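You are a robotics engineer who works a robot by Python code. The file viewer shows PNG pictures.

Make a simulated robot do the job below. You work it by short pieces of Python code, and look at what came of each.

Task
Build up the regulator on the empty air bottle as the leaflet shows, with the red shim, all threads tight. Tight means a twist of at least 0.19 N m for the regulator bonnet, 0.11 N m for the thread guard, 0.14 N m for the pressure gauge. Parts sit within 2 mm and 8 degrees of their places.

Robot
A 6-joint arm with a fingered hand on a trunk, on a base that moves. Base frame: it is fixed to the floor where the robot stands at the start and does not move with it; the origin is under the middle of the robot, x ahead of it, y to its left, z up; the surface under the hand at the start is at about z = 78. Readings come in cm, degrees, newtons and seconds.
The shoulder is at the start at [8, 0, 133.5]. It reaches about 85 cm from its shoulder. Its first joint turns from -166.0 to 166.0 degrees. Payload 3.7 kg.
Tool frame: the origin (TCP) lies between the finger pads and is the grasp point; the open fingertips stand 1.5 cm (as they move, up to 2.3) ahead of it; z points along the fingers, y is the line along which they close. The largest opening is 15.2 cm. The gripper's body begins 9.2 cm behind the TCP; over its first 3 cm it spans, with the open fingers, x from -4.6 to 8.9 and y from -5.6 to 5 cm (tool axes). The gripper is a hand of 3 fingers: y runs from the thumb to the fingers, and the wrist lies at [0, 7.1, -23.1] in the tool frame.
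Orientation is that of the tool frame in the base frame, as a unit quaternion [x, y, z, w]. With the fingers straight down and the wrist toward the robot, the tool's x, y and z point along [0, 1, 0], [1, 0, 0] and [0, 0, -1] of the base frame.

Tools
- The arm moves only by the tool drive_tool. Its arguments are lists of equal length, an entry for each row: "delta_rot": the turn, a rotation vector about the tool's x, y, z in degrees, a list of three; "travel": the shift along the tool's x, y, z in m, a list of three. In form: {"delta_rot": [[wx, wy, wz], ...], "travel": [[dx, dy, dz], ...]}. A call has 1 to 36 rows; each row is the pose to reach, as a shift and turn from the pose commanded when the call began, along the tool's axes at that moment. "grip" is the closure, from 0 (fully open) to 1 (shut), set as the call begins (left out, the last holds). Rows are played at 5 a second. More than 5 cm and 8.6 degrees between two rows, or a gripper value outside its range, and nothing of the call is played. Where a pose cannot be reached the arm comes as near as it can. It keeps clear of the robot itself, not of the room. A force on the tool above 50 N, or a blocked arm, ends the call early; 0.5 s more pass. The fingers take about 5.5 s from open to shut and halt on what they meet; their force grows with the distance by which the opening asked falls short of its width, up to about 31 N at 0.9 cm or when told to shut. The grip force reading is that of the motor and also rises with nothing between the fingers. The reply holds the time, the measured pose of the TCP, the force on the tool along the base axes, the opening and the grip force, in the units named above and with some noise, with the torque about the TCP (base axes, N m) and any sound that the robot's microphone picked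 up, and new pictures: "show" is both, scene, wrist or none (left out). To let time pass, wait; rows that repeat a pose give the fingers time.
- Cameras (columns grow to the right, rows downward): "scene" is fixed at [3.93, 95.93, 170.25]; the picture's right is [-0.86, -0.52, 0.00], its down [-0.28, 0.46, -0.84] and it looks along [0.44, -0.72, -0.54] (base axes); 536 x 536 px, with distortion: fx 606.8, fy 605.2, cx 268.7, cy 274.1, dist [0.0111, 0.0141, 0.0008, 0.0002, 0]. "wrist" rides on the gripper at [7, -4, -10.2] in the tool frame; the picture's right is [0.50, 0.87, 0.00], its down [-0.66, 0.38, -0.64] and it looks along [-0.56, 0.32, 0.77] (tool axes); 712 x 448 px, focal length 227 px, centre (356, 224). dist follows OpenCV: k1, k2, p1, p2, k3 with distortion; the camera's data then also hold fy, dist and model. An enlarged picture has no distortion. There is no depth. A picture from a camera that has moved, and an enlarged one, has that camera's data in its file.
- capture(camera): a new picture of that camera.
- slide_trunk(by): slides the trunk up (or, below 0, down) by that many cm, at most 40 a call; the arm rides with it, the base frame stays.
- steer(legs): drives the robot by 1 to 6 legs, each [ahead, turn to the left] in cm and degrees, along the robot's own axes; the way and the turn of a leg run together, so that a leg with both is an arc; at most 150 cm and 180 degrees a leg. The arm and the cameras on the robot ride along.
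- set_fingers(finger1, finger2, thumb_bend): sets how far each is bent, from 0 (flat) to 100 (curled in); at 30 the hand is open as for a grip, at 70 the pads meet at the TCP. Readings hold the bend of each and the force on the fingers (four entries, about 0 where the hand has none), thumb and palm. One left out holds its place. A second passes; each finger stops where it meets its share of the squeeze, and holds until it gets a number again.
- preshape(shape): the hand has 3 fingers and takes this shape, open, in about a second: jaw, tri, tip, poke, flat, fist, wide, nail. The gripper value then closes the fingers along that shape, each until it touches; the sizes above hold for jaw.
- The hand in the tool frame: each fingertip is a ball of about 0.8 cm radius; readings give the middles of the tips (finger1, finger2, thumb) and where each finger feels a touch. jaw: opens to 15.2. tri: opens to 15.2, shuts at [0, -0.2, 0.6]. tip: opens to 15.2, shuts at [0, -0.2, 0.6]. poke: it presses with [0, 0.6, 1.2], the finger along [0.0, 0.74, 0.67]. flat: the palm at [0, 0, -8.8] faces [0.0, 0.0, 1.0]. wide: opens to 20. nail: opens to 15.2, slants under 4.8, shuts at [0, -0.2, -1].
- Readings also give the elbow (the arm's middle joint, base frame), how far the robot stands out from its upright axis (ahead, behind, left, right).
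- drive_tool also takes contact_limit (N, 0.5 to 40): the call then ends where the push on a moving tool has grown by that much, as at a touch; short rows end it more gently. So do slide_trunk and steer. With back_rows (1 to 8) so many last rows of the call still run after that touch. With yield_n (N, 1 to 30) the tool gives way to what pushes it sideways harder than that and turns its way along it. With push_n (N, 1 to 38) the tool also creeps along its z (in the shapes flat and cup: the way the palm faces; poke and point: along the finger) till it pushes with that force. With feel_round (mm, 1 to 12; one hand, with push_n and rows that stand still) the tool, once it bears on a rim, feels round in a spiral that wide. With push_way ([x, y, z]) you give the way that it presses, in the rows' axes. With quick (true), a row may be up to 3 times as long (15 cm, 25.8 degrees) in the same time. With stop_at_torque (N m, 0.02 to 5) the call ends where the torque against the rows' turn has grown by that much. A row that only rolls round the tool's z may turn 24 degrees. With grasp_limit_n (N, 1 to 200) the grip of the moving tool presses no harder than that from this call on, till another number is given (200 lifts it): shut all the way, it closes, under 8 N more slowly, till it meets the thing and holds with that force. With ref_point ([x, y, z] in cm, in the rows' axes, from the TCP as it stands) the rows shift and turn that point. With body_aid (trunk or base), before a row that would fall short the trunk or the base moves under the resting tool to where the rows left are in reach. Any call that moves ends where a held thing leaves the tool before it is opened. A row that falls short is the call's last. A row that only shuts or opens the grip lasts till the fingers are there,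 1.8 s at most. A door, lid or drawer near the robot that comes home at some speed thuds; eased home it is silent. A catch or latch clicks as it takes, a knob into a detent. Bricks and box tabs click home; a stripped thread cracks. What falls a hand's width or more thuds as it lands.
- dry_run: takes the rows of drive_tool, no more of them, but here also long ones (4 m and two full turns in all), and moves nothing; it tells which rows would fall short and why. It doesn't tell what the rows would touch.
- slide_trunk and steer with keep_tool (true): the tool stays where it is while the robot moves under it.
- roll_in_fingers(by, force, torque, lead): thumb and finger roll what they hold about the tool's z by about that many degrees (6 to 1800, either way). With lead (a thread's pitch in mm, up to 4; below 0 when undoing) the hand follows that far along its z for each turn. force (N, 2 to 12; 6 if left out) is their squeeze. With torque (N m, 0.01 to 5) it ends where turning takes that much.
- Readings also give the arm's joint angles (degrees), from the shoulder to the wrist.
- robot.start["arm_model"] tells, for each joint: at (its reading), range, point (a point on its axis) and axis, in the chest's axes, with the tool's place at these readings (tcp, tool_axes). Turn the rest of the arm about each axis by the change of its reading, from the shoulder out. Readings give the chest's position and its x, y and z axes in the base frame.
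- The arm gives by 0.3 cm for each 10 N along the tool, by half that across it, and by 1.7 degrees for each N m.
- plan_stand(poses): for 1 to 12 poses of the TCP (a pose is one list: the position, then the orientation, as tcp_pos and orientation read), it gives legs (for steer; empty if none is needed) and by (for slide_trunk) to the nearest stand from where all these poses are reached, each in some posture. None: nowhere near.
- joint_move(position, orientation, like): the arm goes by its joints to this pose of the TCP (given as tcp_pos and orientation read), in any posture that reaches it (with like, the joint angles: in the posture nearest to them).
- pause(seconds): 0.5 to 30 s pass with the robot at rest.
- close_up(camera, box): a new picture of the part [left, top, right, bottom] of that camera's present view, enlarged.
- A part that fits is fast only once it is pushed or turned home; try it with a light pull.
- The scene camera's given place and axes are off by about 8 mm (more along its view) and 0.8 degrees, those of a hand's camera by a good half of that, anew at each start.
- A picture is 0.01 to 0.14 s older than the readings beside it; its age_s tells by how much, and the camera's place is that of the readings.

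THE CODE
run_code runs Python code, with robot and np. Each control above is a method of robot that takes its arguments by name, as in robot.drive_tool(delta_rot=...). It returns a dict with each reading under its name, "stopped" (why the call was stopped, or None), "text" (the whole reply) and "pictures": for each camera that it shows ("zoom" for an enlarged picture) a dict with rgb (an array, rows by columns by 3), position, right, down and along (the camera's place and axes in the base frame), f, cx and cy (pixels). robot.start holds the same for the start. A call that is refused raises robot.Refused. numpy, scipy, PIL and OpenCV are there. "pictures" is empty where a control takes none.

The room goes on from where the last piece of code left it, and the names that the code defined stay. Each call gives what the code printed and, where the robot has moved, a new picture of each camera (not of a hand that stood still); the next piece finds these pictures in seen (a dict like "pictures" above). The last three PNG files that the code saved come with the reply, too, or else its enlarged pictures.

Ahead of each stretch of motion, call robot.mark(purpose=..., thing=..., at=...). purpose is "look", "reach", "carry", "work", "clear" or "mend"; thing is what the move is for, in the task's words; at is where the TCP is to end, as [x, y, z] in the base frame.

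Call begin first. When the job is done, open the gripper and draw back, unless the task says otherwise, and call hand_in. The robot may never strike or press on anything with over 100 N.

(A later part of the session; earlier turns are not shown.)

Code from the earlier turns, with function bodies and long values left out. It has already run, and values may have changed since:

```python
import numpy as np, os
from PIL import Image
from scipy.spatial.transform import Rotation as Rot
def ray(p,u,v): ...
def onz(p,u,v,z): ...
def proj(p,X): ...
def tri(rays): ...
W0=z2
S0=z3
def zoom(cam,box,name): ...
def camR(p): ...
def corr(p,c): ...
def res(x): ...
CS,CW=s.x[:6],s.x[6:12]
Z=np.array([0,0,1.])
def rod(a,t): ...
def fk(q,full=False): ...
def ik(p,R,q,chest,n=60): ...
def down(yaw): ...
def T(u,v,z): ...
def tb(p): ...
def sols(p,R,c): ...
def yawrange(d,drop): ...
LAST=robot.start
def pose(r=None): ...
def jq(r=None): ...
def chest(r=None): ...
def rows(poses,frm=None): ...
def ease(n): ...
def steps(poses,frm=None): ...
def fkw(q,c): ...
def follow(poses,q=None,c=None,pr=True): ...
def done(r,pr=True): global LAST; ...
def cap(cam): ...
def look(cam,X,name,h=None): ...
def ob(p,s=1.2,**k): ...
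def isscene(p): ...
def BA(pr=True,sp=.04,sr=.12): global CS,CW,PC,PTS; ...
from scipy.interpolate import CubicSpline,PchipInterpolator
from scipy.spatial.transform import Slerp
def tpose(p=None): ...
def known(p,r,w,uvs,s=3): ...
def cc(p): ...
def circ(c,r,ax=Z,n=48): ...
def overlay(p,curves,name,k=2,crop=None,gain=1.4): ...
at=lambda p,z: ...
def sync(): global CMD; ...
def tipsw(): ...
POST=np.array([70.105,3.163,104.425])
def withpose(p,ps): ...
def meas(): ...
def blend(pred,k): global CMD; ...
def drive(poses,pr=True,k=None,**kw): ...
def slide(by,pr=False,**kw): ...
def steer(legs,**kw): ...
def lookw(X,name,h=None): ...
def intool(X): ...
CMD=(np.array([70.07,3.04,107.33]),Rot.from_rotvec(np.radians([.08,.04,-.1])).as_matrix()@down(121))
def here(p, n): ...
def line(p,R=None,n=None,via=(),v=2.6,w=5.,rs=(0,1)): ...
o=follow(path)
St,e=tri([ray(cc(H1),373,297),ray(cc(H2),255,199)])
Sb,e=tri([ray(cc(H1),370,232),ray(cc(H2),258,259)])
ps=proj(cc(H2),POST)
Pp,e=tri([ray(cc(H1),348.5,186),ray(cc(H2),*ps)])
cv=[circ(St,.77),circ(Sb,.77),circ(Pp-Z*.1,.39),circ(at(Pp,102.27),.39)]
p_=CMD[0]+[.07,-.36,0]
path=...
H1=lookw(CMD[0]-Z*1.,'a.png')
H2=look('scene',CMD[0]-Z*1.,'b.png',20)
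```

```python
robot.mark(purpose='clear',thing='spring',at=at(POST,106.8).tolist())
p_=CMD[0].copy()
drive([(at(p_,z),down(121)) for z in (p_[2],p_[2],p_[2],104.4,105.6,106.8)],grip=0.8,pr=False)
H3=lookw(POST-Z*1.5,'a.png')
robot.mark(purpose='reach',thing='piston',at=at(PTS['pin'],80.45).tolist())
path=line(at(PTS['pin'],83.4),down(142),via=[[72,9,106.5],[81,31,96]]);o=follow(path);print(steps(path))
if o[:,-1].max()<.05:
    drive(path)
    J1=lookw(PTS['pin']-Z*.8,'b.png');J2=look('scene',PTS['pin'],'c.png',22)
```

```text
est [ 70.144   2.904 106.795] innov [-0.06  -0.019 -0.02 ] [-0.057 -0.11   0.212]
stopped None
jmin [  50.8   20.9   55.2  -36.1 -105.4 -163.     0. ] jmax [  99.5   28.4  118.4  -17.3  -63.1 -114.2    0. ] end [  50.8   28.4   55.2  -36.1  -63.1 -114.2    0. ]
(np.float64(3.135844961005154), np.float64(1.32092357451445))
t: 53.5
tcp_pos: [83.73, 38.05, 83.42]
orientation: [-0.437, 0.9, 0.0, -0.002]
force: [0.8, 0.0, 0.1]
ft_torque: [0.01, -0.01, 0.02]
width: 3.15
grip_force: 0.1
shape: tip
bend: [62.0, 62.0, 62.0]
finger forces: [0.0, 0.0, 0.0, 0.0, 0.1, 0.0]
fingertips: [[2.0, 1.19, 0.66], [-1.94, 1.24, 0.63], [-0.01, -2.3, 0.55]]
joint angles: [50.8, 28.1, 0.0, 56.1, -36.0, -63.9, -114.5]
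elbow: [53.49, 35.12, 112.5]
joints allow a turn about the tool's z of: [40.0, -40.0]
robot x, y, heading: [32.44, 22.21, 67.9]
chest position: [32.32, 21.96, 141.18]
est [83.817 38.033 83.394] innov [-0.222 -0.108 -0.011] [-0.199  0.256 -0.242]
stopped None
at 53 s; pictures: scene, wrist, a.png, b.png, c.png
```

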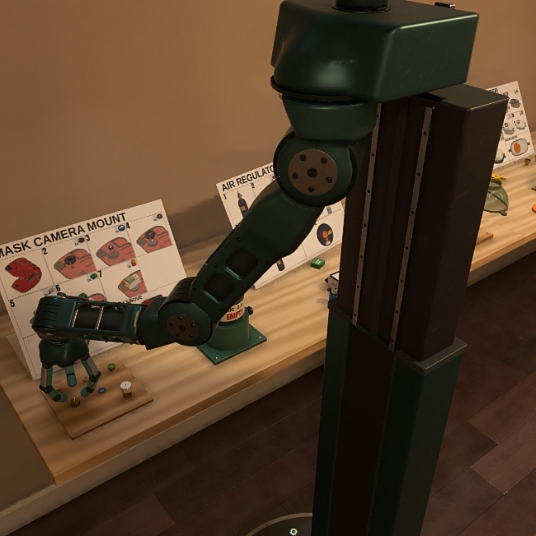

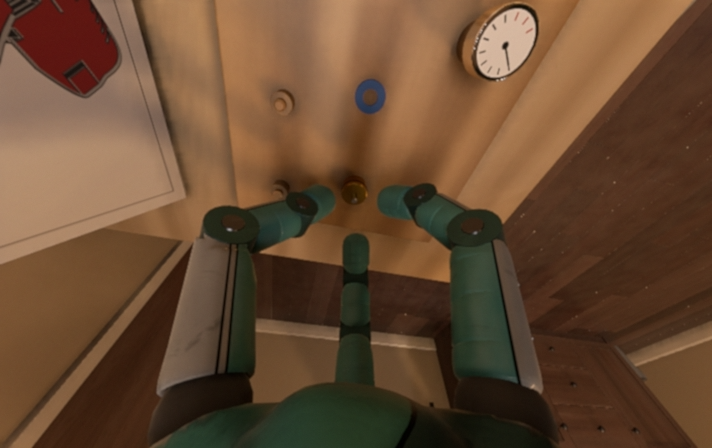

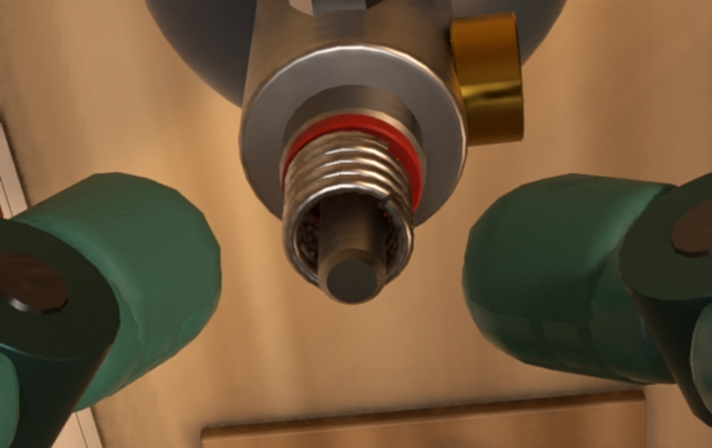

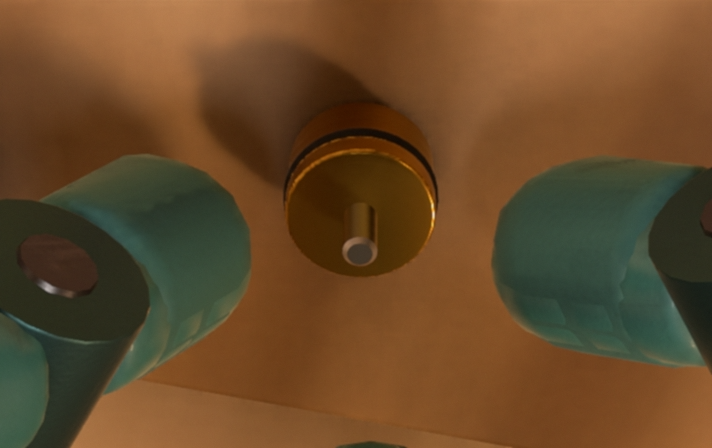

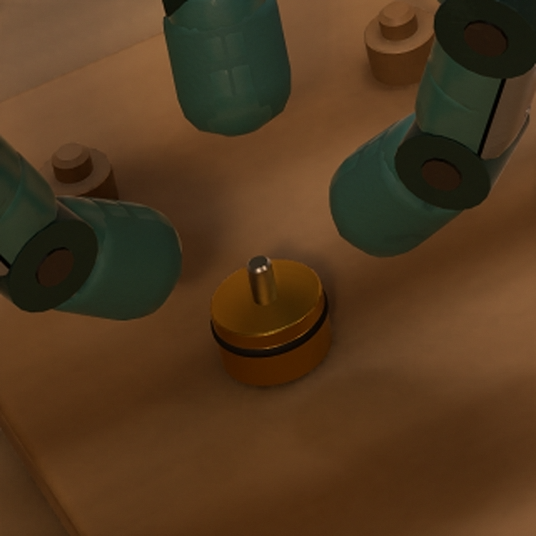

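```python
J3=withpose(zoom('wrist',[340,0,560,138],'c.png'),CMD)
ob(J1,pin=(360,252));ob(J2,pin=(259.5,263));ob(H3,post=(352,282))
BA(sp=.06,sr=.16,pr=False)
pi_=here(J1,'pin');print(pi_,PTS['pin'],PTS['post'],CW)
tgt=at(pi_,pi_[2]-.43)
r=drive(line(tgt,down(142),n=6),contact_limit=2.5,pr=False)
if not r['stopped']:
    drive([CMD]*3,grip=1.0,grasp_limit_n=7.5)
J4=lookw(CMD[0]-Z*.5,'a.png');J5=look('scene',PTS['pin'],'b.png',22)
```

```text
[83.991 38.102 80.908] [83.944 38.086 80.893] [ 70.098   3.125 104.414] [-0.001 -0.305 -0.635  0.176 -0.124 -0.417]
est [84.024 38.103 80.503] innov [0.131 0.005 0.1  ] [0.197 0.055 0.061]
stopped None
t: 57.1
tcp_pos: [84.19, 38.14, 80.62]
orientation: [-0.439, 0.898, 0.001, 0.001]
force: [-0.6, 0.3, 0.2]
mean force: [-0.1, -0.01, 0.09]
ft_torque: [-0.02, 0.03, 0.01]
width: 1.51
grip_force: 7.6
shape: tip
bend: [67.0, 67.0, 66.0]
finger forces: [6.1, 6.0, 0.0, 0.1, 5.7, 0.0]
fingertips: [[1.26, 0.82, 0.56], [-1.26, 0.69, 0.55], [-0.01, -1.48, 0.6]]
touch: [[0.78, 0.33, 0.66], [-0.83, 0.54, 0.62], [0.04, -0.88, 0.56]]
joint angles: [50.9, 31.2, 0.0, 43.9, -39.0, -56.2, -108.4]
elbow: [55.3, 35.37, 113.79]
joints allow a turn about the tool's z of: [20.0, -40.0]
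robot x, y, heading: [32.45, 22.21, 67.9]
chest position: [32.33, 21.97, 141.18]
est [84.06  38.106 80.523] innov [0.144 0.013 0.079] [0.137 0.03  0.044]
stopped None
at 57 s; pictures: scene, wrist, c.png, a.png, b.png
```

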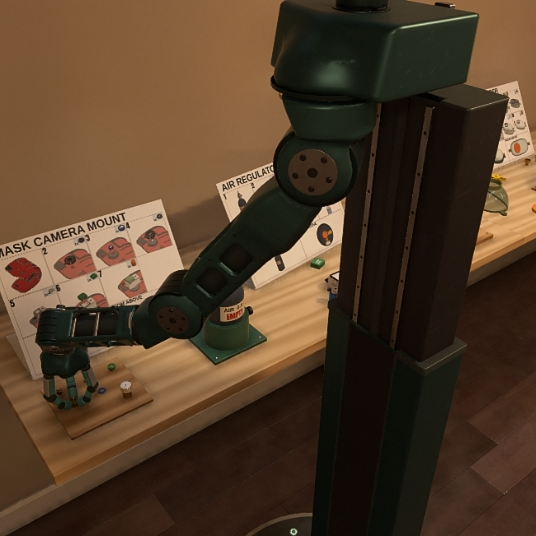

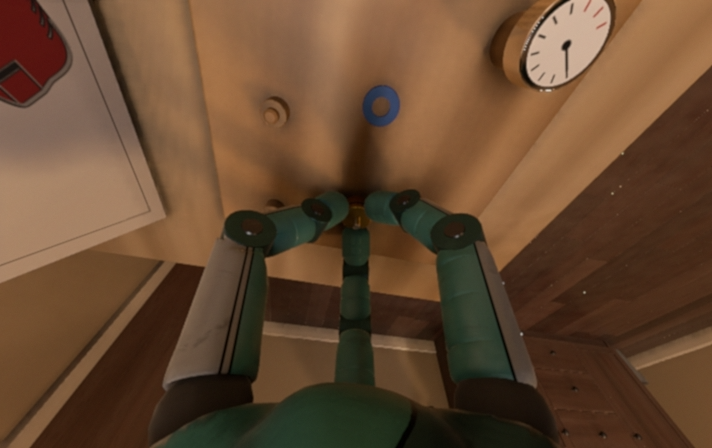

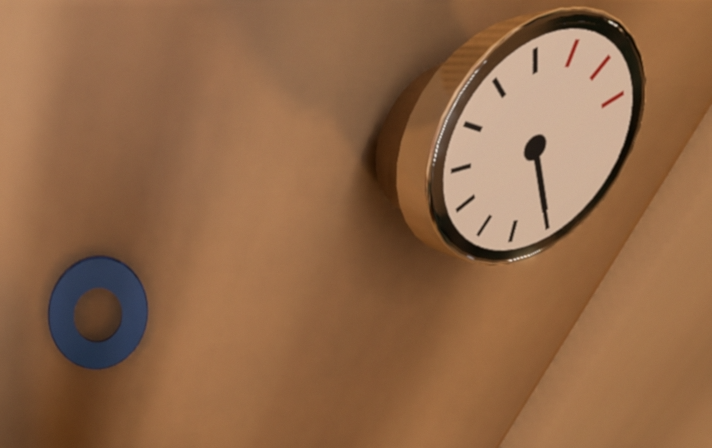

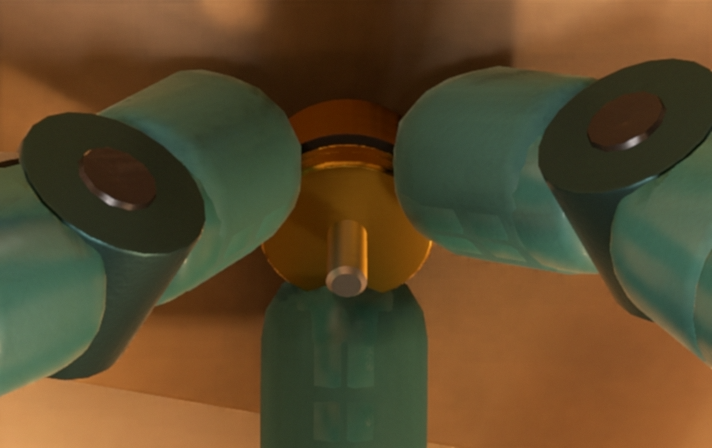

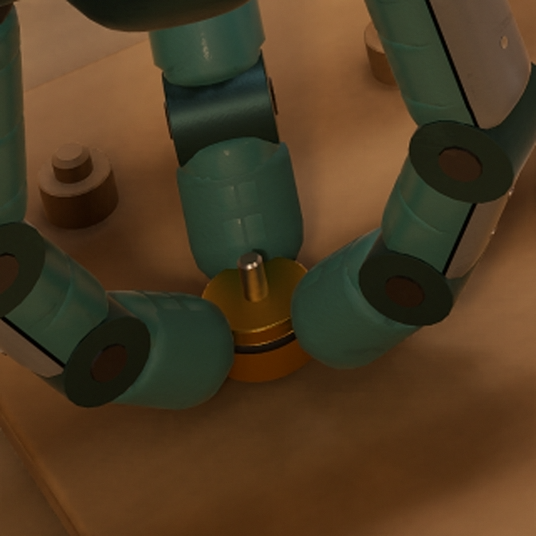

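```python
X,e=tri([ray(cc(J4),346,285),ray(cc(J5),251,260)]);hold=intool(X);print(X,e,hold)
robot.mark(purpose='carry',thing='piston',at=at(POST,105.1).tolist())
slide(6.3)
tgt=at(POST-down(121)@hold,106.45)
path=line(tgt,down(121),via=[[77,21,101.5],[71.3,6,107.1]]);o=follow(path);print(steps(path))
if o[:,-1].max()<.05 and LAST['width']>1.3:
    drive(path)
    K1=lookw(CMD[0]-Z*1.8,'a.png');K2=look('scene',CMD[0]-Z*1.8,'b.png',20)
```

```text
[84.079 38.126 80.936] [np.float64(0.011836781956436686), np.float64(0.011836781956456018)] [-0.027 -0.002 -0.413]
est [84.111 38.14  86.787] innov [ 0.127  0.084 -0.09 ] [0.038 0.034 0.04 ]
stopped None
jmin [  51.3   15.    49.8  -37.6  -93.9 -159.8    0. ] jmax [ 100.7   28.9  112.1  -16.4  -59.2 -111.     0. ] end [ 100.7   18.4  109.8  -16.4  -91.1 -159.8    0. ]
(np.float64(3.030209252420687), np.float64(1.4660235949751823))
t: 62.8
tcp_pos: [70.06, 3.09, 106.5]
orientation: [-0.269, 0.963, -0.001, 0.002]
force: [-0.4, -0.3, -0.9]
ft_torque: [-0.01, 0.0, 0.01]
width: 1.47
grip_force: 8.1
shape: tip
bend: [67.0, 67.0, 66.0]
finger forces: [6.4, 5.9, 0.0, 0.0, 5.8, 0.1]
fingertips: [[1.24, 0.63, 0.59], [-1.28, 0.85, 0.62], [-0.01, -1.48, 0.6]]
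touch: [[0.82, 0.39, 0.67], [-0.81, 0.45, 0.61], [0.04, -0.91, 0.62]]
joint angles: [100.8, 18.6, 0.0, 109.7, -16.2, -91.0, -160.0]
elbow: [47.39, 21.43, 116.12]
joints allow a turn about the tool's z of: [60.0, -10.0]
robot x, y, heading: [32.45, 22.21, 67.9]
chest position: [32.48, 21.84, 147.36]
est [ 70.084   3.13  106.497] innov [ 0.007 -0.042  0.093] [ 0.005 -0.229  0.164]
stopped None
at 63 s; pictures: scene, wrist, a.png, b.png
```

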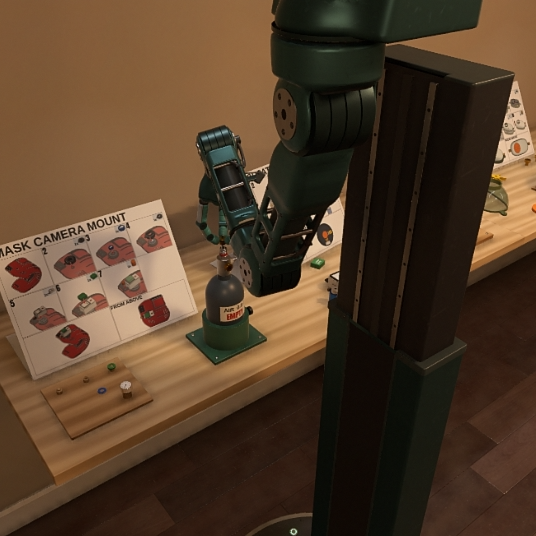

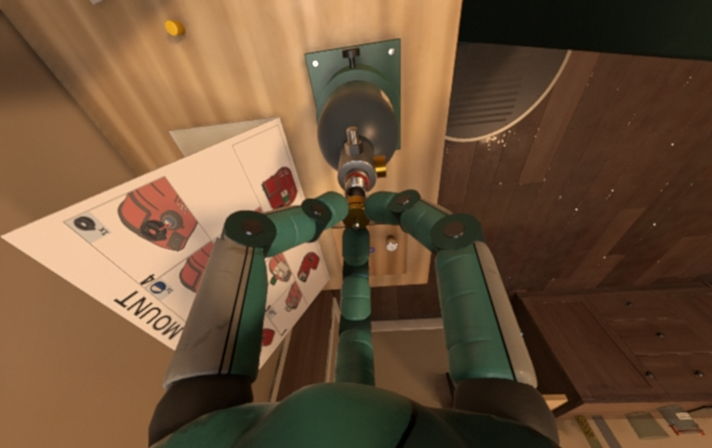

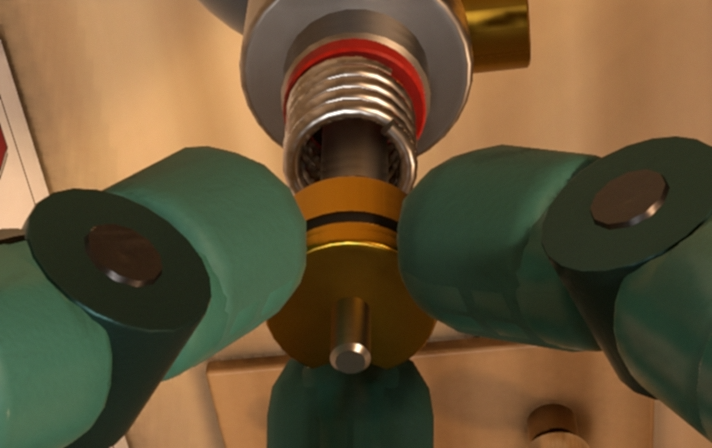

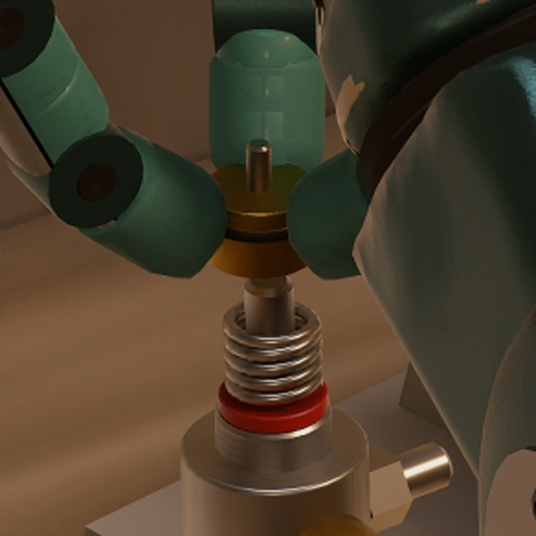

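```python
X,e=tri([ray(cc(K1),350,360),ray(cc(K2),258.5,145)]);print(X,e,intool(X),PTS['post'])
K3=lookw(at(POST,102.2),'c.png',45)
po=PTS['post']
cv=[circ(at(po,101.93),.95),circ(at(po,101.15),1.5),circ(X-Z*.75,.9),circ(X-Z*1.9,.9),circ(at(po,103.6),.39)]
overlay(K3,cv,'a.png',k=3,crop=[220,60,520,440]);overlay(K2,cv,'b.png',k=3,crop=[160,120,390,480])
```

```text
[ 70.162   3.144 106.912] [np.float64(0.058826918133565304), np.float64(0.058826918133562084)] [-0.075 -0.028 -0.416] [ 70.098   3.125 104.414]
at 63 s; pictures: c.png, a.png, b.png
```

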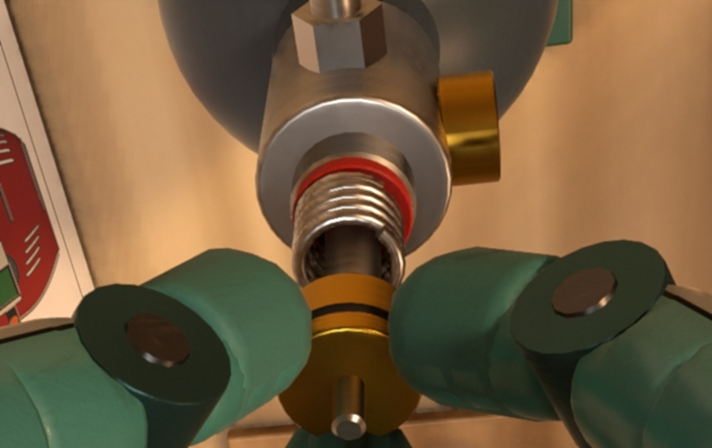

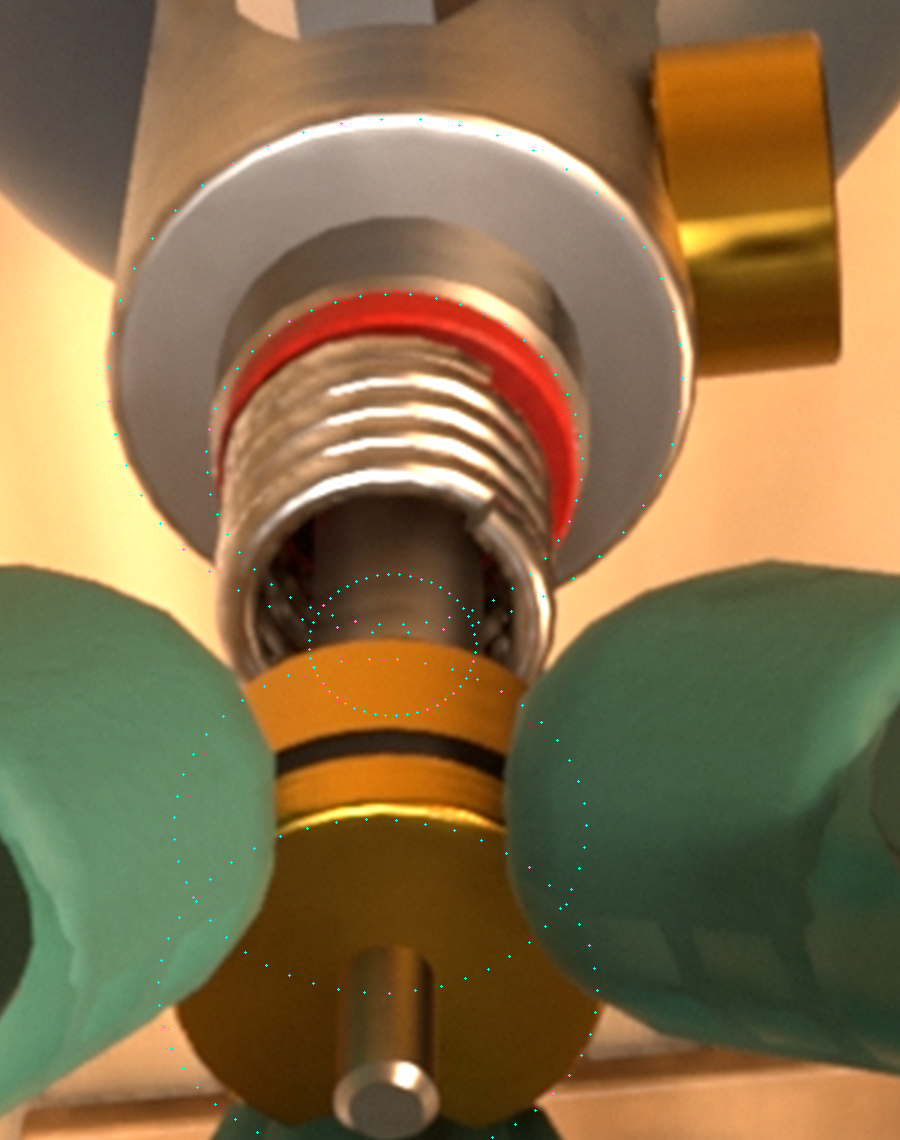

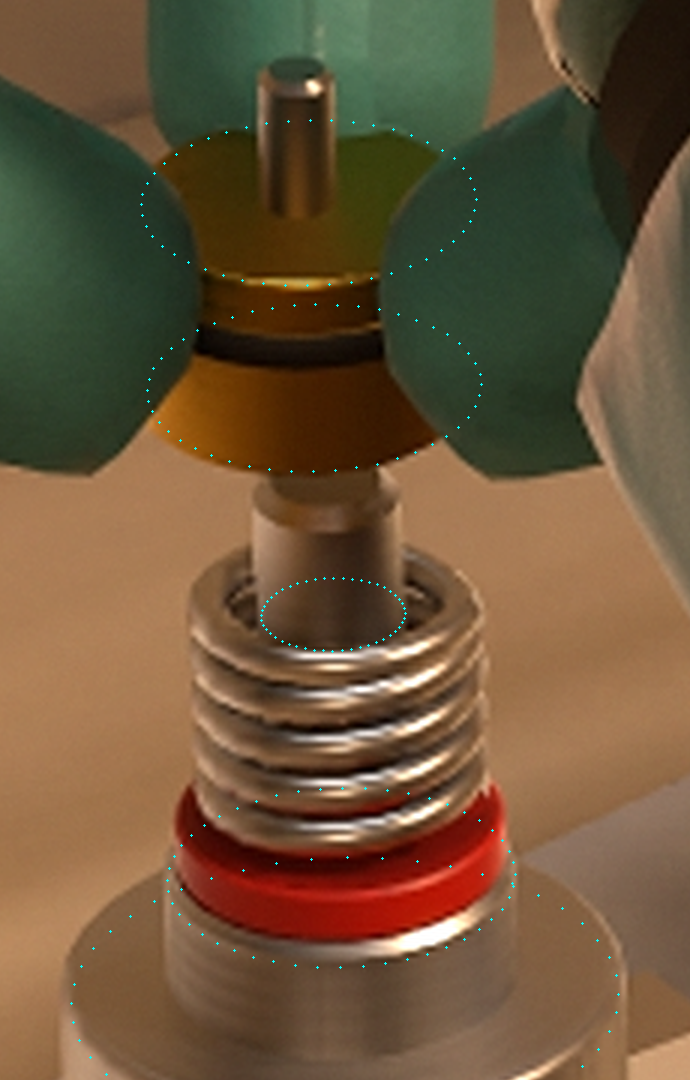

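```python
p_=CMD[0]+[-.07,-.08,0]
path=[(at(p_,z),down(121)) for z in (106.35,106.15,105.95,105.75,105.55,105.35,105.2,105.08,105.0)]
drive(path,contact_limit=2.5)
K4=lookw(CMD[0]-Z*1.8,'a.png');K5=look('scene',CMD[0]-Z*1.5,'b.png',20)
```

```text
t: 65.0
tcp_pos: [70.12, 3.03, 105.26]
orientation: [-0.269, 0.963, -0.002, 0.001]
force: [0.4, -0.7, 1.1]
ft_torque: [-0.04, -0.02, 0.02]
width: 1.47
grip_force: 7.7
shape: tip
bend: [67.0, 67.0, 66.0]
finger forces: [6.7, 6.0, 0.0, 0.0, 6.1, 0.1]
fingertips: [[1.24, 0.63, 0.59], [-1.28, 0.85, 0.62], [-0.01, -1.48, 0.6]]
touch: [[0.85, 0.4, 0.64], [-0.75, 0.49, 0.62], [-0.01, -0.94, 0.59]]
joint angles: [100.9, 17.5, 0.0, 108.3, -16.1, -88.5, -159.4]
elbow: [46.89, 21.92, 115.94]
joints allow a turn about the tool's z of: [60.0, -10.0]
robot x, y, heading: [32.45, 22.21, 67.9]
chest position: [32.48, 21.85, 147.35]
stopped in row 9: the force on the tool changed by as much as was asked; the commanded pose now lies on the row's line, as far along as the tool got
est [ 70.093   3.005 105.316] innov [ 0.079 -0.045  0.316] [-0.144 -0.278  0.149]
stopped stopped in row 9: the force on the tool changed by as much as was asked; the commanded pose now lies on the row's line, as far along as the tool got
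at 65 s; pictures: scene, wrist, a.png, b.png
```

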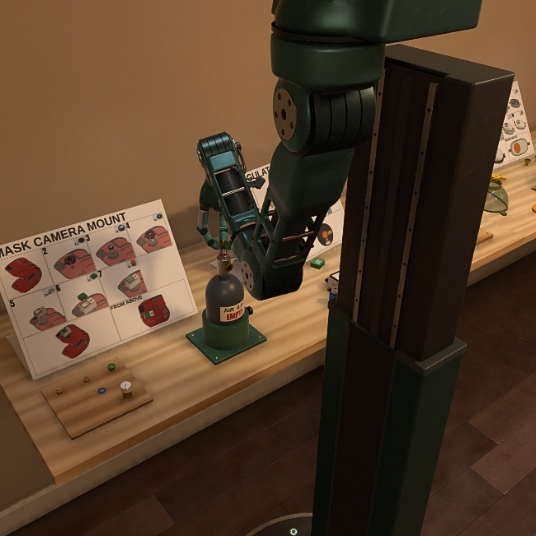

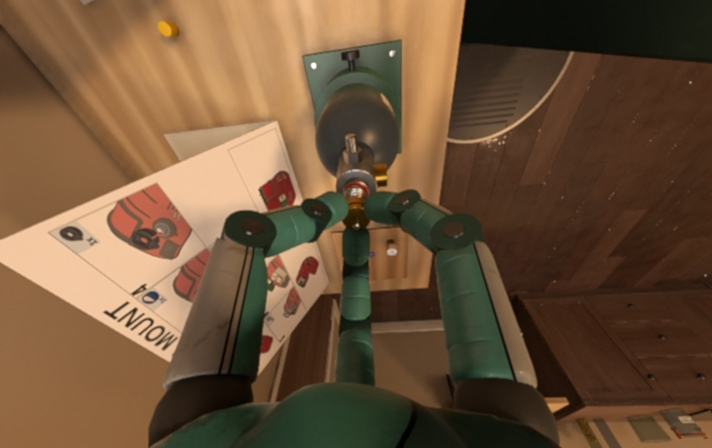

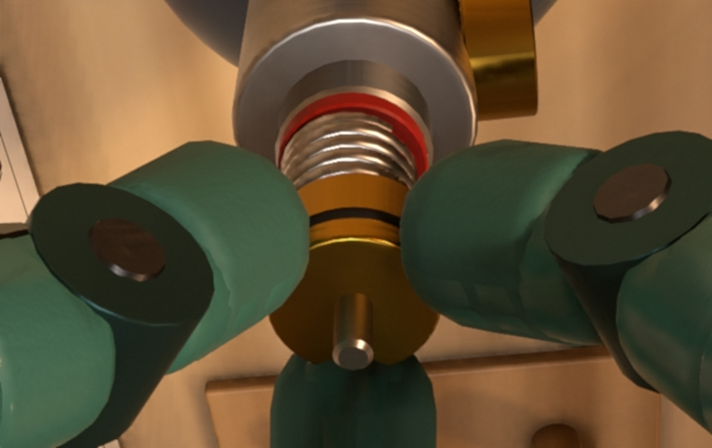

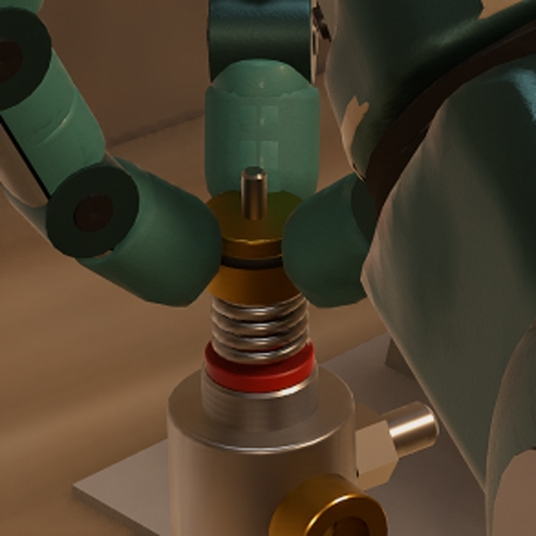

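```python
robot.mark(purpose='clear',thing='piston',at=at(POST,108.3).tolist())
p_=CMD[0].copy()
drive([(at(p_,z),down(121)) for z in (p_[2],p_[2],p_[2],105.8,107.1,108.3)],grip=0.74,pr=False)
K6=lookw(POST-Z*1.5,'a.png',48);K7=look('scene',POST-Z*1.5,'b.png',20)
for uv in [(383,150),(424,99),(495,205),(448,238),(410,188),(459,151)]: print(uv,onz(cc(W0),*uv,82.55),onz(cc(W0),*uv,82.55)-PTS['bonnet'])
b_=PTS['bonnet'];print(b_)
overlay(S0,[circ(b_,1.05),circ(b_-Z*.9,1.45),circ(at(b_,78.2),1.45)],'c.png',k=4,crop=[90,240,250,420])
```

```text
est [ 70.065   3.018 108.294] innov [-0.111  0.051 -0.025] [ 0.245  0.005 -0.248]
stopped None
(383, 150) [ 51.236 -29.904  82.55 ] [-3.047 -6.109 -0.526]
(424, 99) [ 51.857 -26.475  82.55 ] [-2.425 -2.68  -0.526]
(495, 205) [ 58.693 -29.332  82.55 ] [ 4.41  -5.537 -0.526]
(448, 238) [ 57.455 -32.66   82.55 ] [ 3.172 -8.865 -0.526]
(410, 188) [ 53.676 -31.042  82.55 ] [-0.606 -7.247 -0.526]
(459, 151) [ 54.976 -27.77   82.55 ] [ 0.693 -3.975 -0.526]
[ 54.283 -23.795  83.076]
at 67 s; pictures: scene, wrist, a.png, b.png, c.png
```

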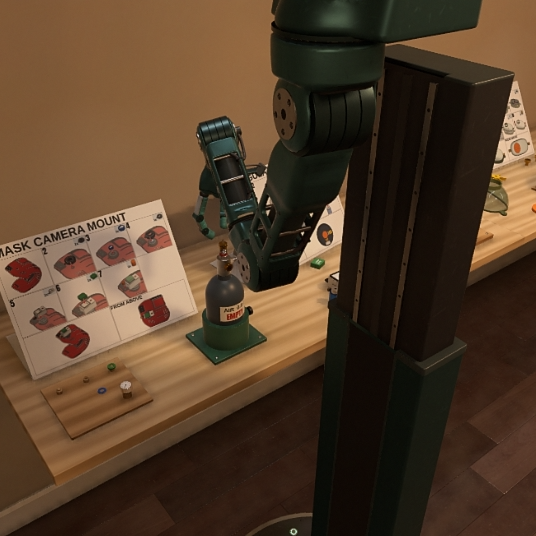

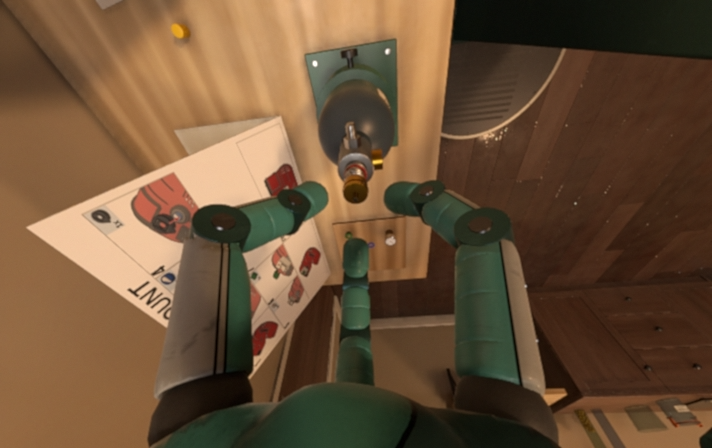

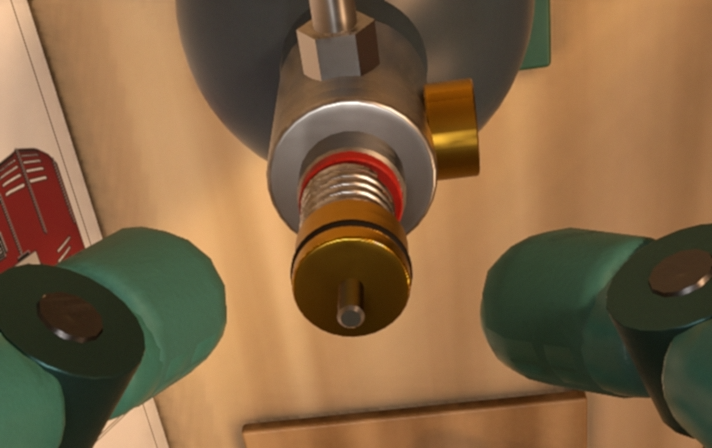

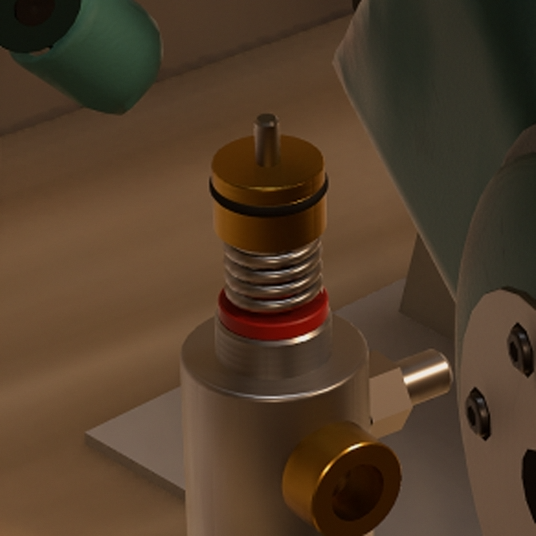

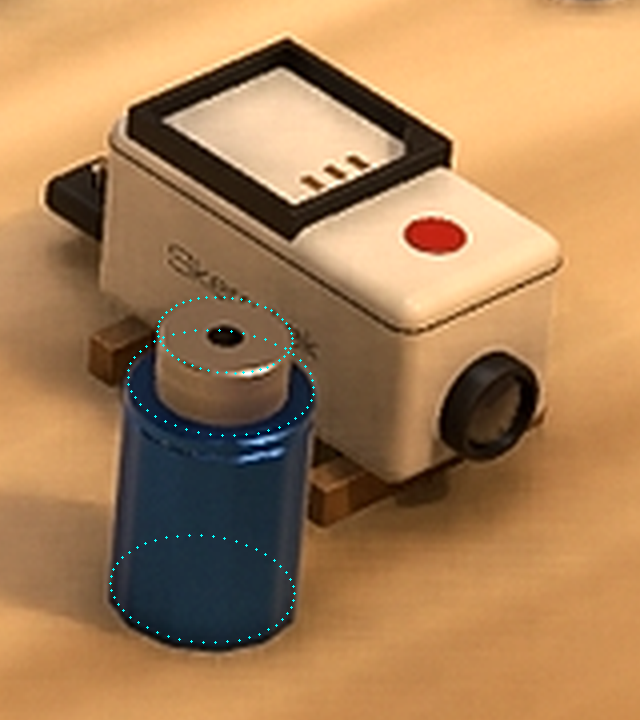

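```python
ob(K6,pin2=(350.5,319));ob(K7,pin2=(265.5,119))
b_=PTS['bonnet']
robot.mark(purpose='reach',thing='regulator bonnet',at=at(b_,83.3).tolist())
path=line(at(b_,103.6),down(25),via=[[65,-6,108]],w=5);o=follow(path);print(steps(path))
c=chest();c[2]-=17.6;follow([(at(b_,83.2),down(25))],o[-1,:6],c)
t=robot.dry_run(**rows(path,CMD))['text'];print(t)
if o[:,-1].max()<.05 and t.startswith('every'):
    drive(path,grip=.79,pr=False);L0=lookw(b_,'c.png',50);slide(-17.6,True)
    L1=lookw(b_-Z*2,'a.png',60);L2=look('scene',b_,'b.png',25)
```

```text
jmin [ 101.5   20.4   34.4  -40.1  -97.3 -159.9    0. ] jmax [131.   54.8 111.2 -17.1 -90.5 -88.1   0. ] end [131.   54.8  34.4 -40.  -90.5 -88.1   0. ]
(np.float64(1.8907642484138916), np.float64(5.766369257426397))
jmin [131.   61.4  13.5 -40.8 -79.5 -78.8   0. ] jmax [131.   61.4  13.5 -40.8 -79.5 -78.8   0. ] end [131.   61.4  13.5 -40.8 -79.5 -78.8   0. ]
would fall short: row 22 (row 22: the arm would meet the robot's body; short by 0.4 cm and 1.0 degrees; no clear posture reaches the last pose from here; it does with the base -10.0 cm ahead and 0.0 to the left; it does with the tool turned by [-27.0, -13.0, 0.0] degrees about the base axes; with body_aid the robot looks for a place from which the rows are in reach)
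fingertips at the last pose, as now bent (base frame): [[54.4, -20.9, 103.0], [56.4, -25.3, 103.0], [51.6, -24.9, 103.0]]
at 67 s; pictures: scene, wrist
```

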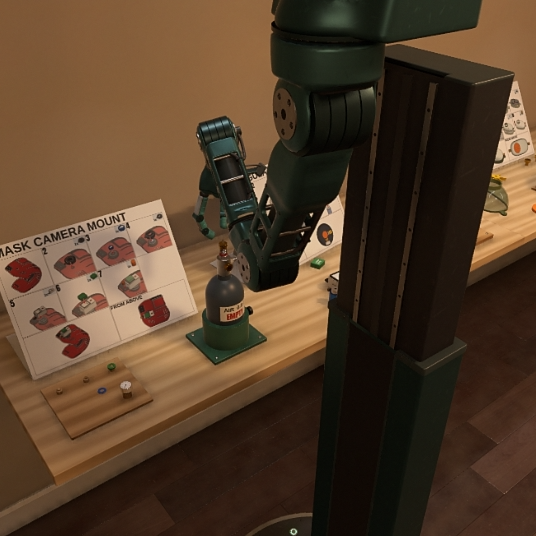

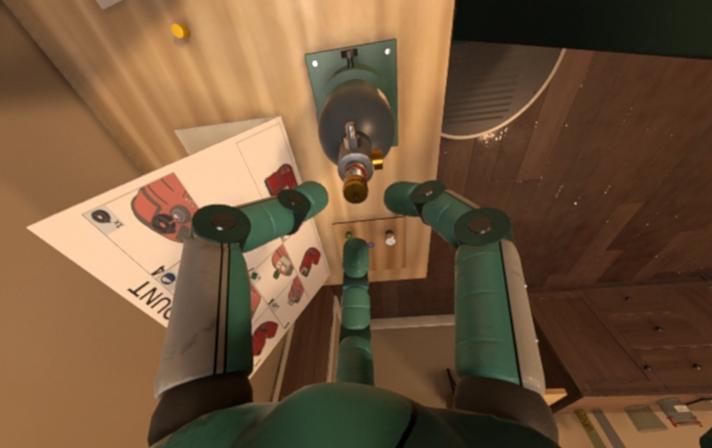

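```python
steer([[-20,0]])
L0=lookw(b_,'c.png',50);L00=lookw(at(POST,100),'d.png',38)
path=line(at(b_,86.3),down(113),via=[at(b_,98)+[.6,1.5,0]]);o=follow(path);print(steps(path))
follow([(at(b_,83.2),down(113))],o[-1,:6])
t=robot.dry_run(**rows(path,CMD))['text'];print(t)
if o[:,-1].max()<.05 and t.startswith('every'):
    drive(path,grip=.795)
    L1=lookw(b_-Z*2,'a.png',60);L2=look('scene',b_,'b.png',25)
Image.fromarray(L00['rgb']).save('c.png')
```

```text
t: 68.8
tcp_pos: [62.42, -15.52, 108.23]
orientation: [-0.265, 0.964, 0.002, -0.003]
force: [0.2, -0.1, 0.3]
ft_torque: [-0.02, -0.03, -0.01]
width: 3.95
grip_force: 0.0
shape: tip
bend: [60.0, 60.0, 59.0]
finger forces: [0.0, 0.0, 0.1, 0.1, 0.1, 0.1]
fingertips: [[2.32, 1.37, 0.58], [-2.5, 1.42, 0.55], [0.02, -2.76, 0.63]]
joint angles: [101.0, 20.5, 0.0, 111.1, -16.5, -94.9, -161.0]
elbow: [40.49, 2.49, 116.83]
robot x, y, heading: [25.17, 3.54, 67.8]
chest position: [24.86, 3.34, 147.39]
est [ 62.479 -15.525 108.268] innov [ -7.586 -18.543  -0.025] [ 0.287  0.382 -0.045]
jmin [ 102.4   11.1   73.   -15.6  -93.7 -165.7    0. ] jmax [ 117.7   19.7  110.9  -10.2  -47.9 -156.6    0. ] end [ 117.7   12.6   73.   -14.8  -47.9 -156.6    0. ]
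(np.float64(2.531101900095058), np.float64(0.8049791260984848))
jmin [ 117.7   14.3   63.5  -17.   -40.4 -153.6    0. ] jmax [ 117.7   14.3   63.5  -17.   -40.4 -153.6    0. ] end [ 117.7   14.3   63.5  -17.   -40.4 -153.6    0. ]
every row is in reach
fingertips at the last pose, as now bent (base frame): [[51.5, -23.4, 85.7], [55.9, -21.5, 85.7], [55.3, -26.3, 85.7]]
t: 72.0
tcp_pos: [54.06, -23.73, 86.44]
orientation: [-0.199, 0.98, -0.001, 0.001]
force: [1.3, -0.1, -0.8]
ft_torque: [0.0, 0.03, -0.02]
width: 3.04
grip_force: 0.1
shape: tip
bend: [62.0, 62.0, 62.0]
finger forces: [0.0, 0.0, 0.0, 0.1, 0.0, 0.0]
fingertips: [[2.01, 1.22, 0.62], [-2.0, 1.21, 0.61], [-0.03, -2.31, 0.61]]
joint angles: [117.9, 12.5, 0.0, 73.5, -14.6, -48.2, -156.9]
elbow: [34.71, 2.76, 114.93]
joints allow a turn about the tool's z of: [100.0, -10.0]
robot x, y, heading: [25.17, 3.55, 67.8]
chest position: [24.93, 3.43, 147.35]
est [ 54.181 -23.776  86.396] innov [-0.204  0.038  0.192] [ 0.003 -0.053 -0.113]
stopped None
at 72 s; pictures: scene, wrist, a.png, b.png, c.png
```

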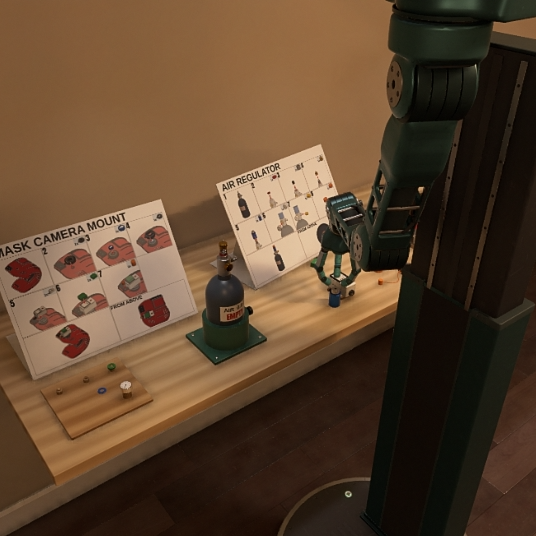

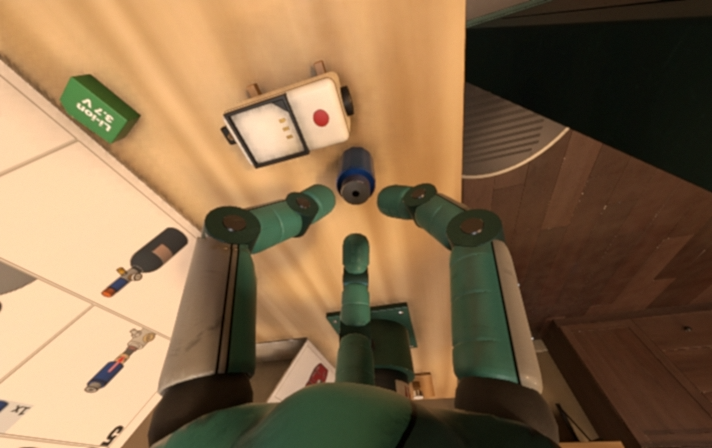

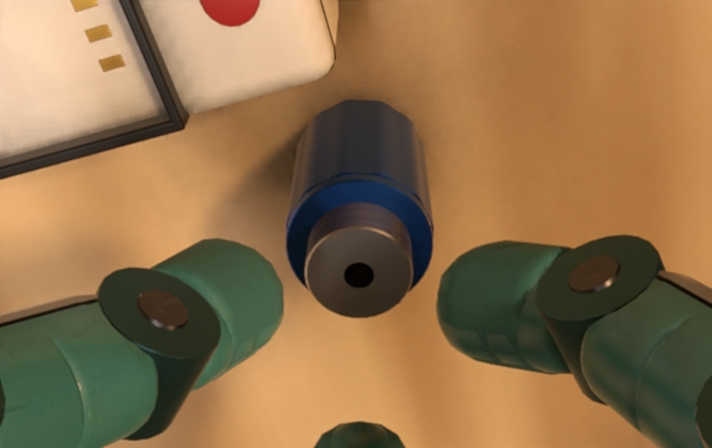

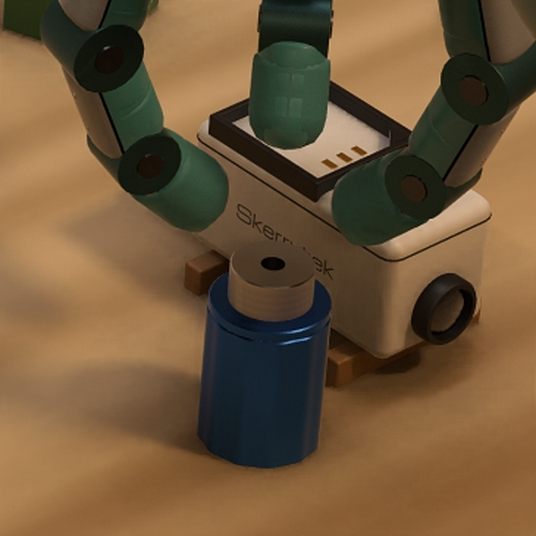

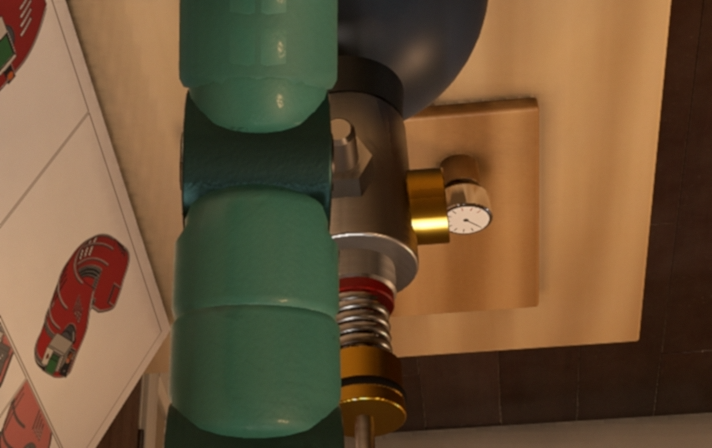

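```python
ob(L1,bonnet=(359,275));ob(L2,bonnet=(273,263))
BA(sp=.06,sr=.16,pr=False)
b_=here(L1,'bonnet');print(b_,PTS['bonnet'],PTS['post'],PTS['pin2'],CW)
f=lambda b_:[circ(b_-Z*.05,1.05),circ(b_-Z*1.,1.05),circ(b_-Z*1.1,1.48),circ(b_-Z*5,1.48)]
overlay(L1,f(b_),'a.png',k=3,crop=[260,80,460,340]);overlay(L2,f(PTS['bonnet']),'b.png',k=3,crop=[170,220,360,490])
```

```text
[ 54.26  -23.776  83.076] [ 54.269 -23.784  83.075] [ 70.103   3.125 104.419] [ 70.176   3.088 105.674] [-0.002 -0.305 -0.634  0.184 -0.12  -0.412]
at 72 s; pictures: a.png, b.png
```

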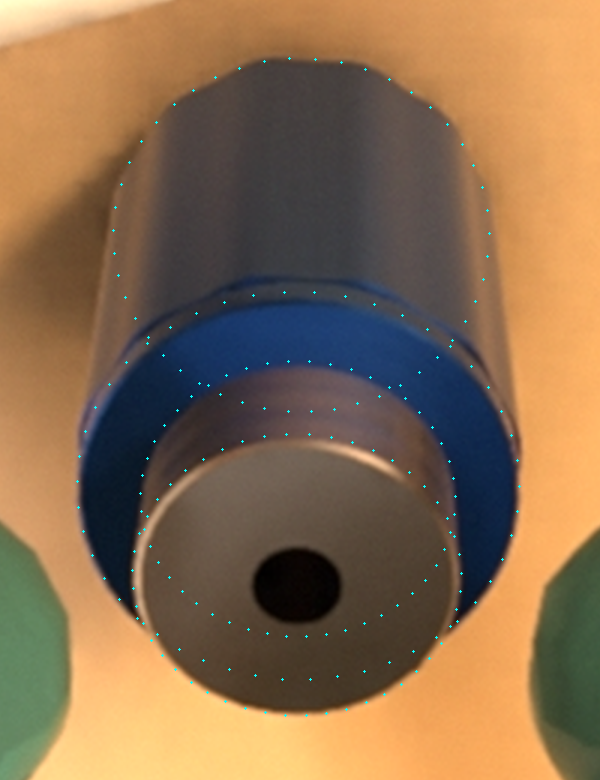

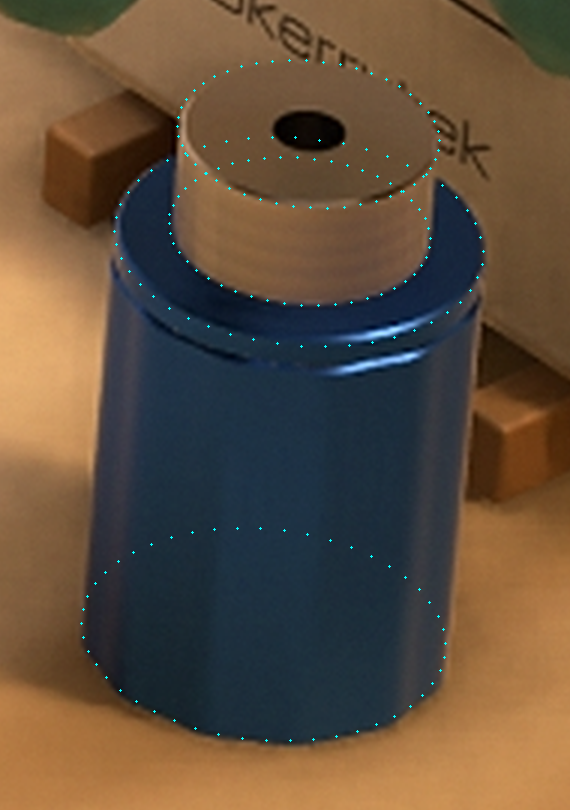

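```python
tgt=at(b_,83.41)
r=drive(line(tgt,down(116),n=6),contact_limit=2.5,pr=False)
if not r['stopped']:
    drive([CMD]*3,grip=1.0,grasp_limit_n=10)
L3=lookw(b_-Z*2,'a.png',60);L4=look('scene',b_-Z*1.5,'b.png',22)
```

```text
est [ 54.256 -23.745  83.398] innov [-0.015  0.123 -0.049] [-0.138  0.031 -0.116]
stopped None
t: 75.3
tcp_pos: [54.24, -23.64, 83.38]
orientation: [-0.223, 0.975, -0.002, 0.0]
force: [-0.4, -0.1, 1.1]
mean force: [-0.19, 0.09, 1.17]
ft_torque: [0.03, 0.01, -0.01]
width: 1.54
grip_force: 6.9
shape: tip
bend: [66.0, 66.0, 66.0]
finger forces: [6.5, 6.9, 0.0, 0.0, 7.8, 0.0]
fingertips: [[1.45, 0.79, 0.67], [-1.34, 0.83, 0.64], [0.04, -1.54, 0.63]]
touch: [[1.0, 0.66, 0.89], [-0.97, 0.51, 0.86], [-0.08, -0.97, 0.65]]
joint angles: [118.3, 13.8, 0.0, 64.8, -13.7, -40.1, -158.8]
elbow: [35.36, 2.18, 115.05]
joints allow a turn about the tool's z of: [80.0, 0.0]
robot x, y, heading: [25.17, 3.55, 67.8]
chest position: [24.94, 3.43, 147.35]
est [ 54.254 -23.724  83.401] innov [-0.011  0.086  0.014] [-0.11  -0.013 -0.122]
stopped None
at 75 s; pictures: scene, wrist, a.png, b.png
```

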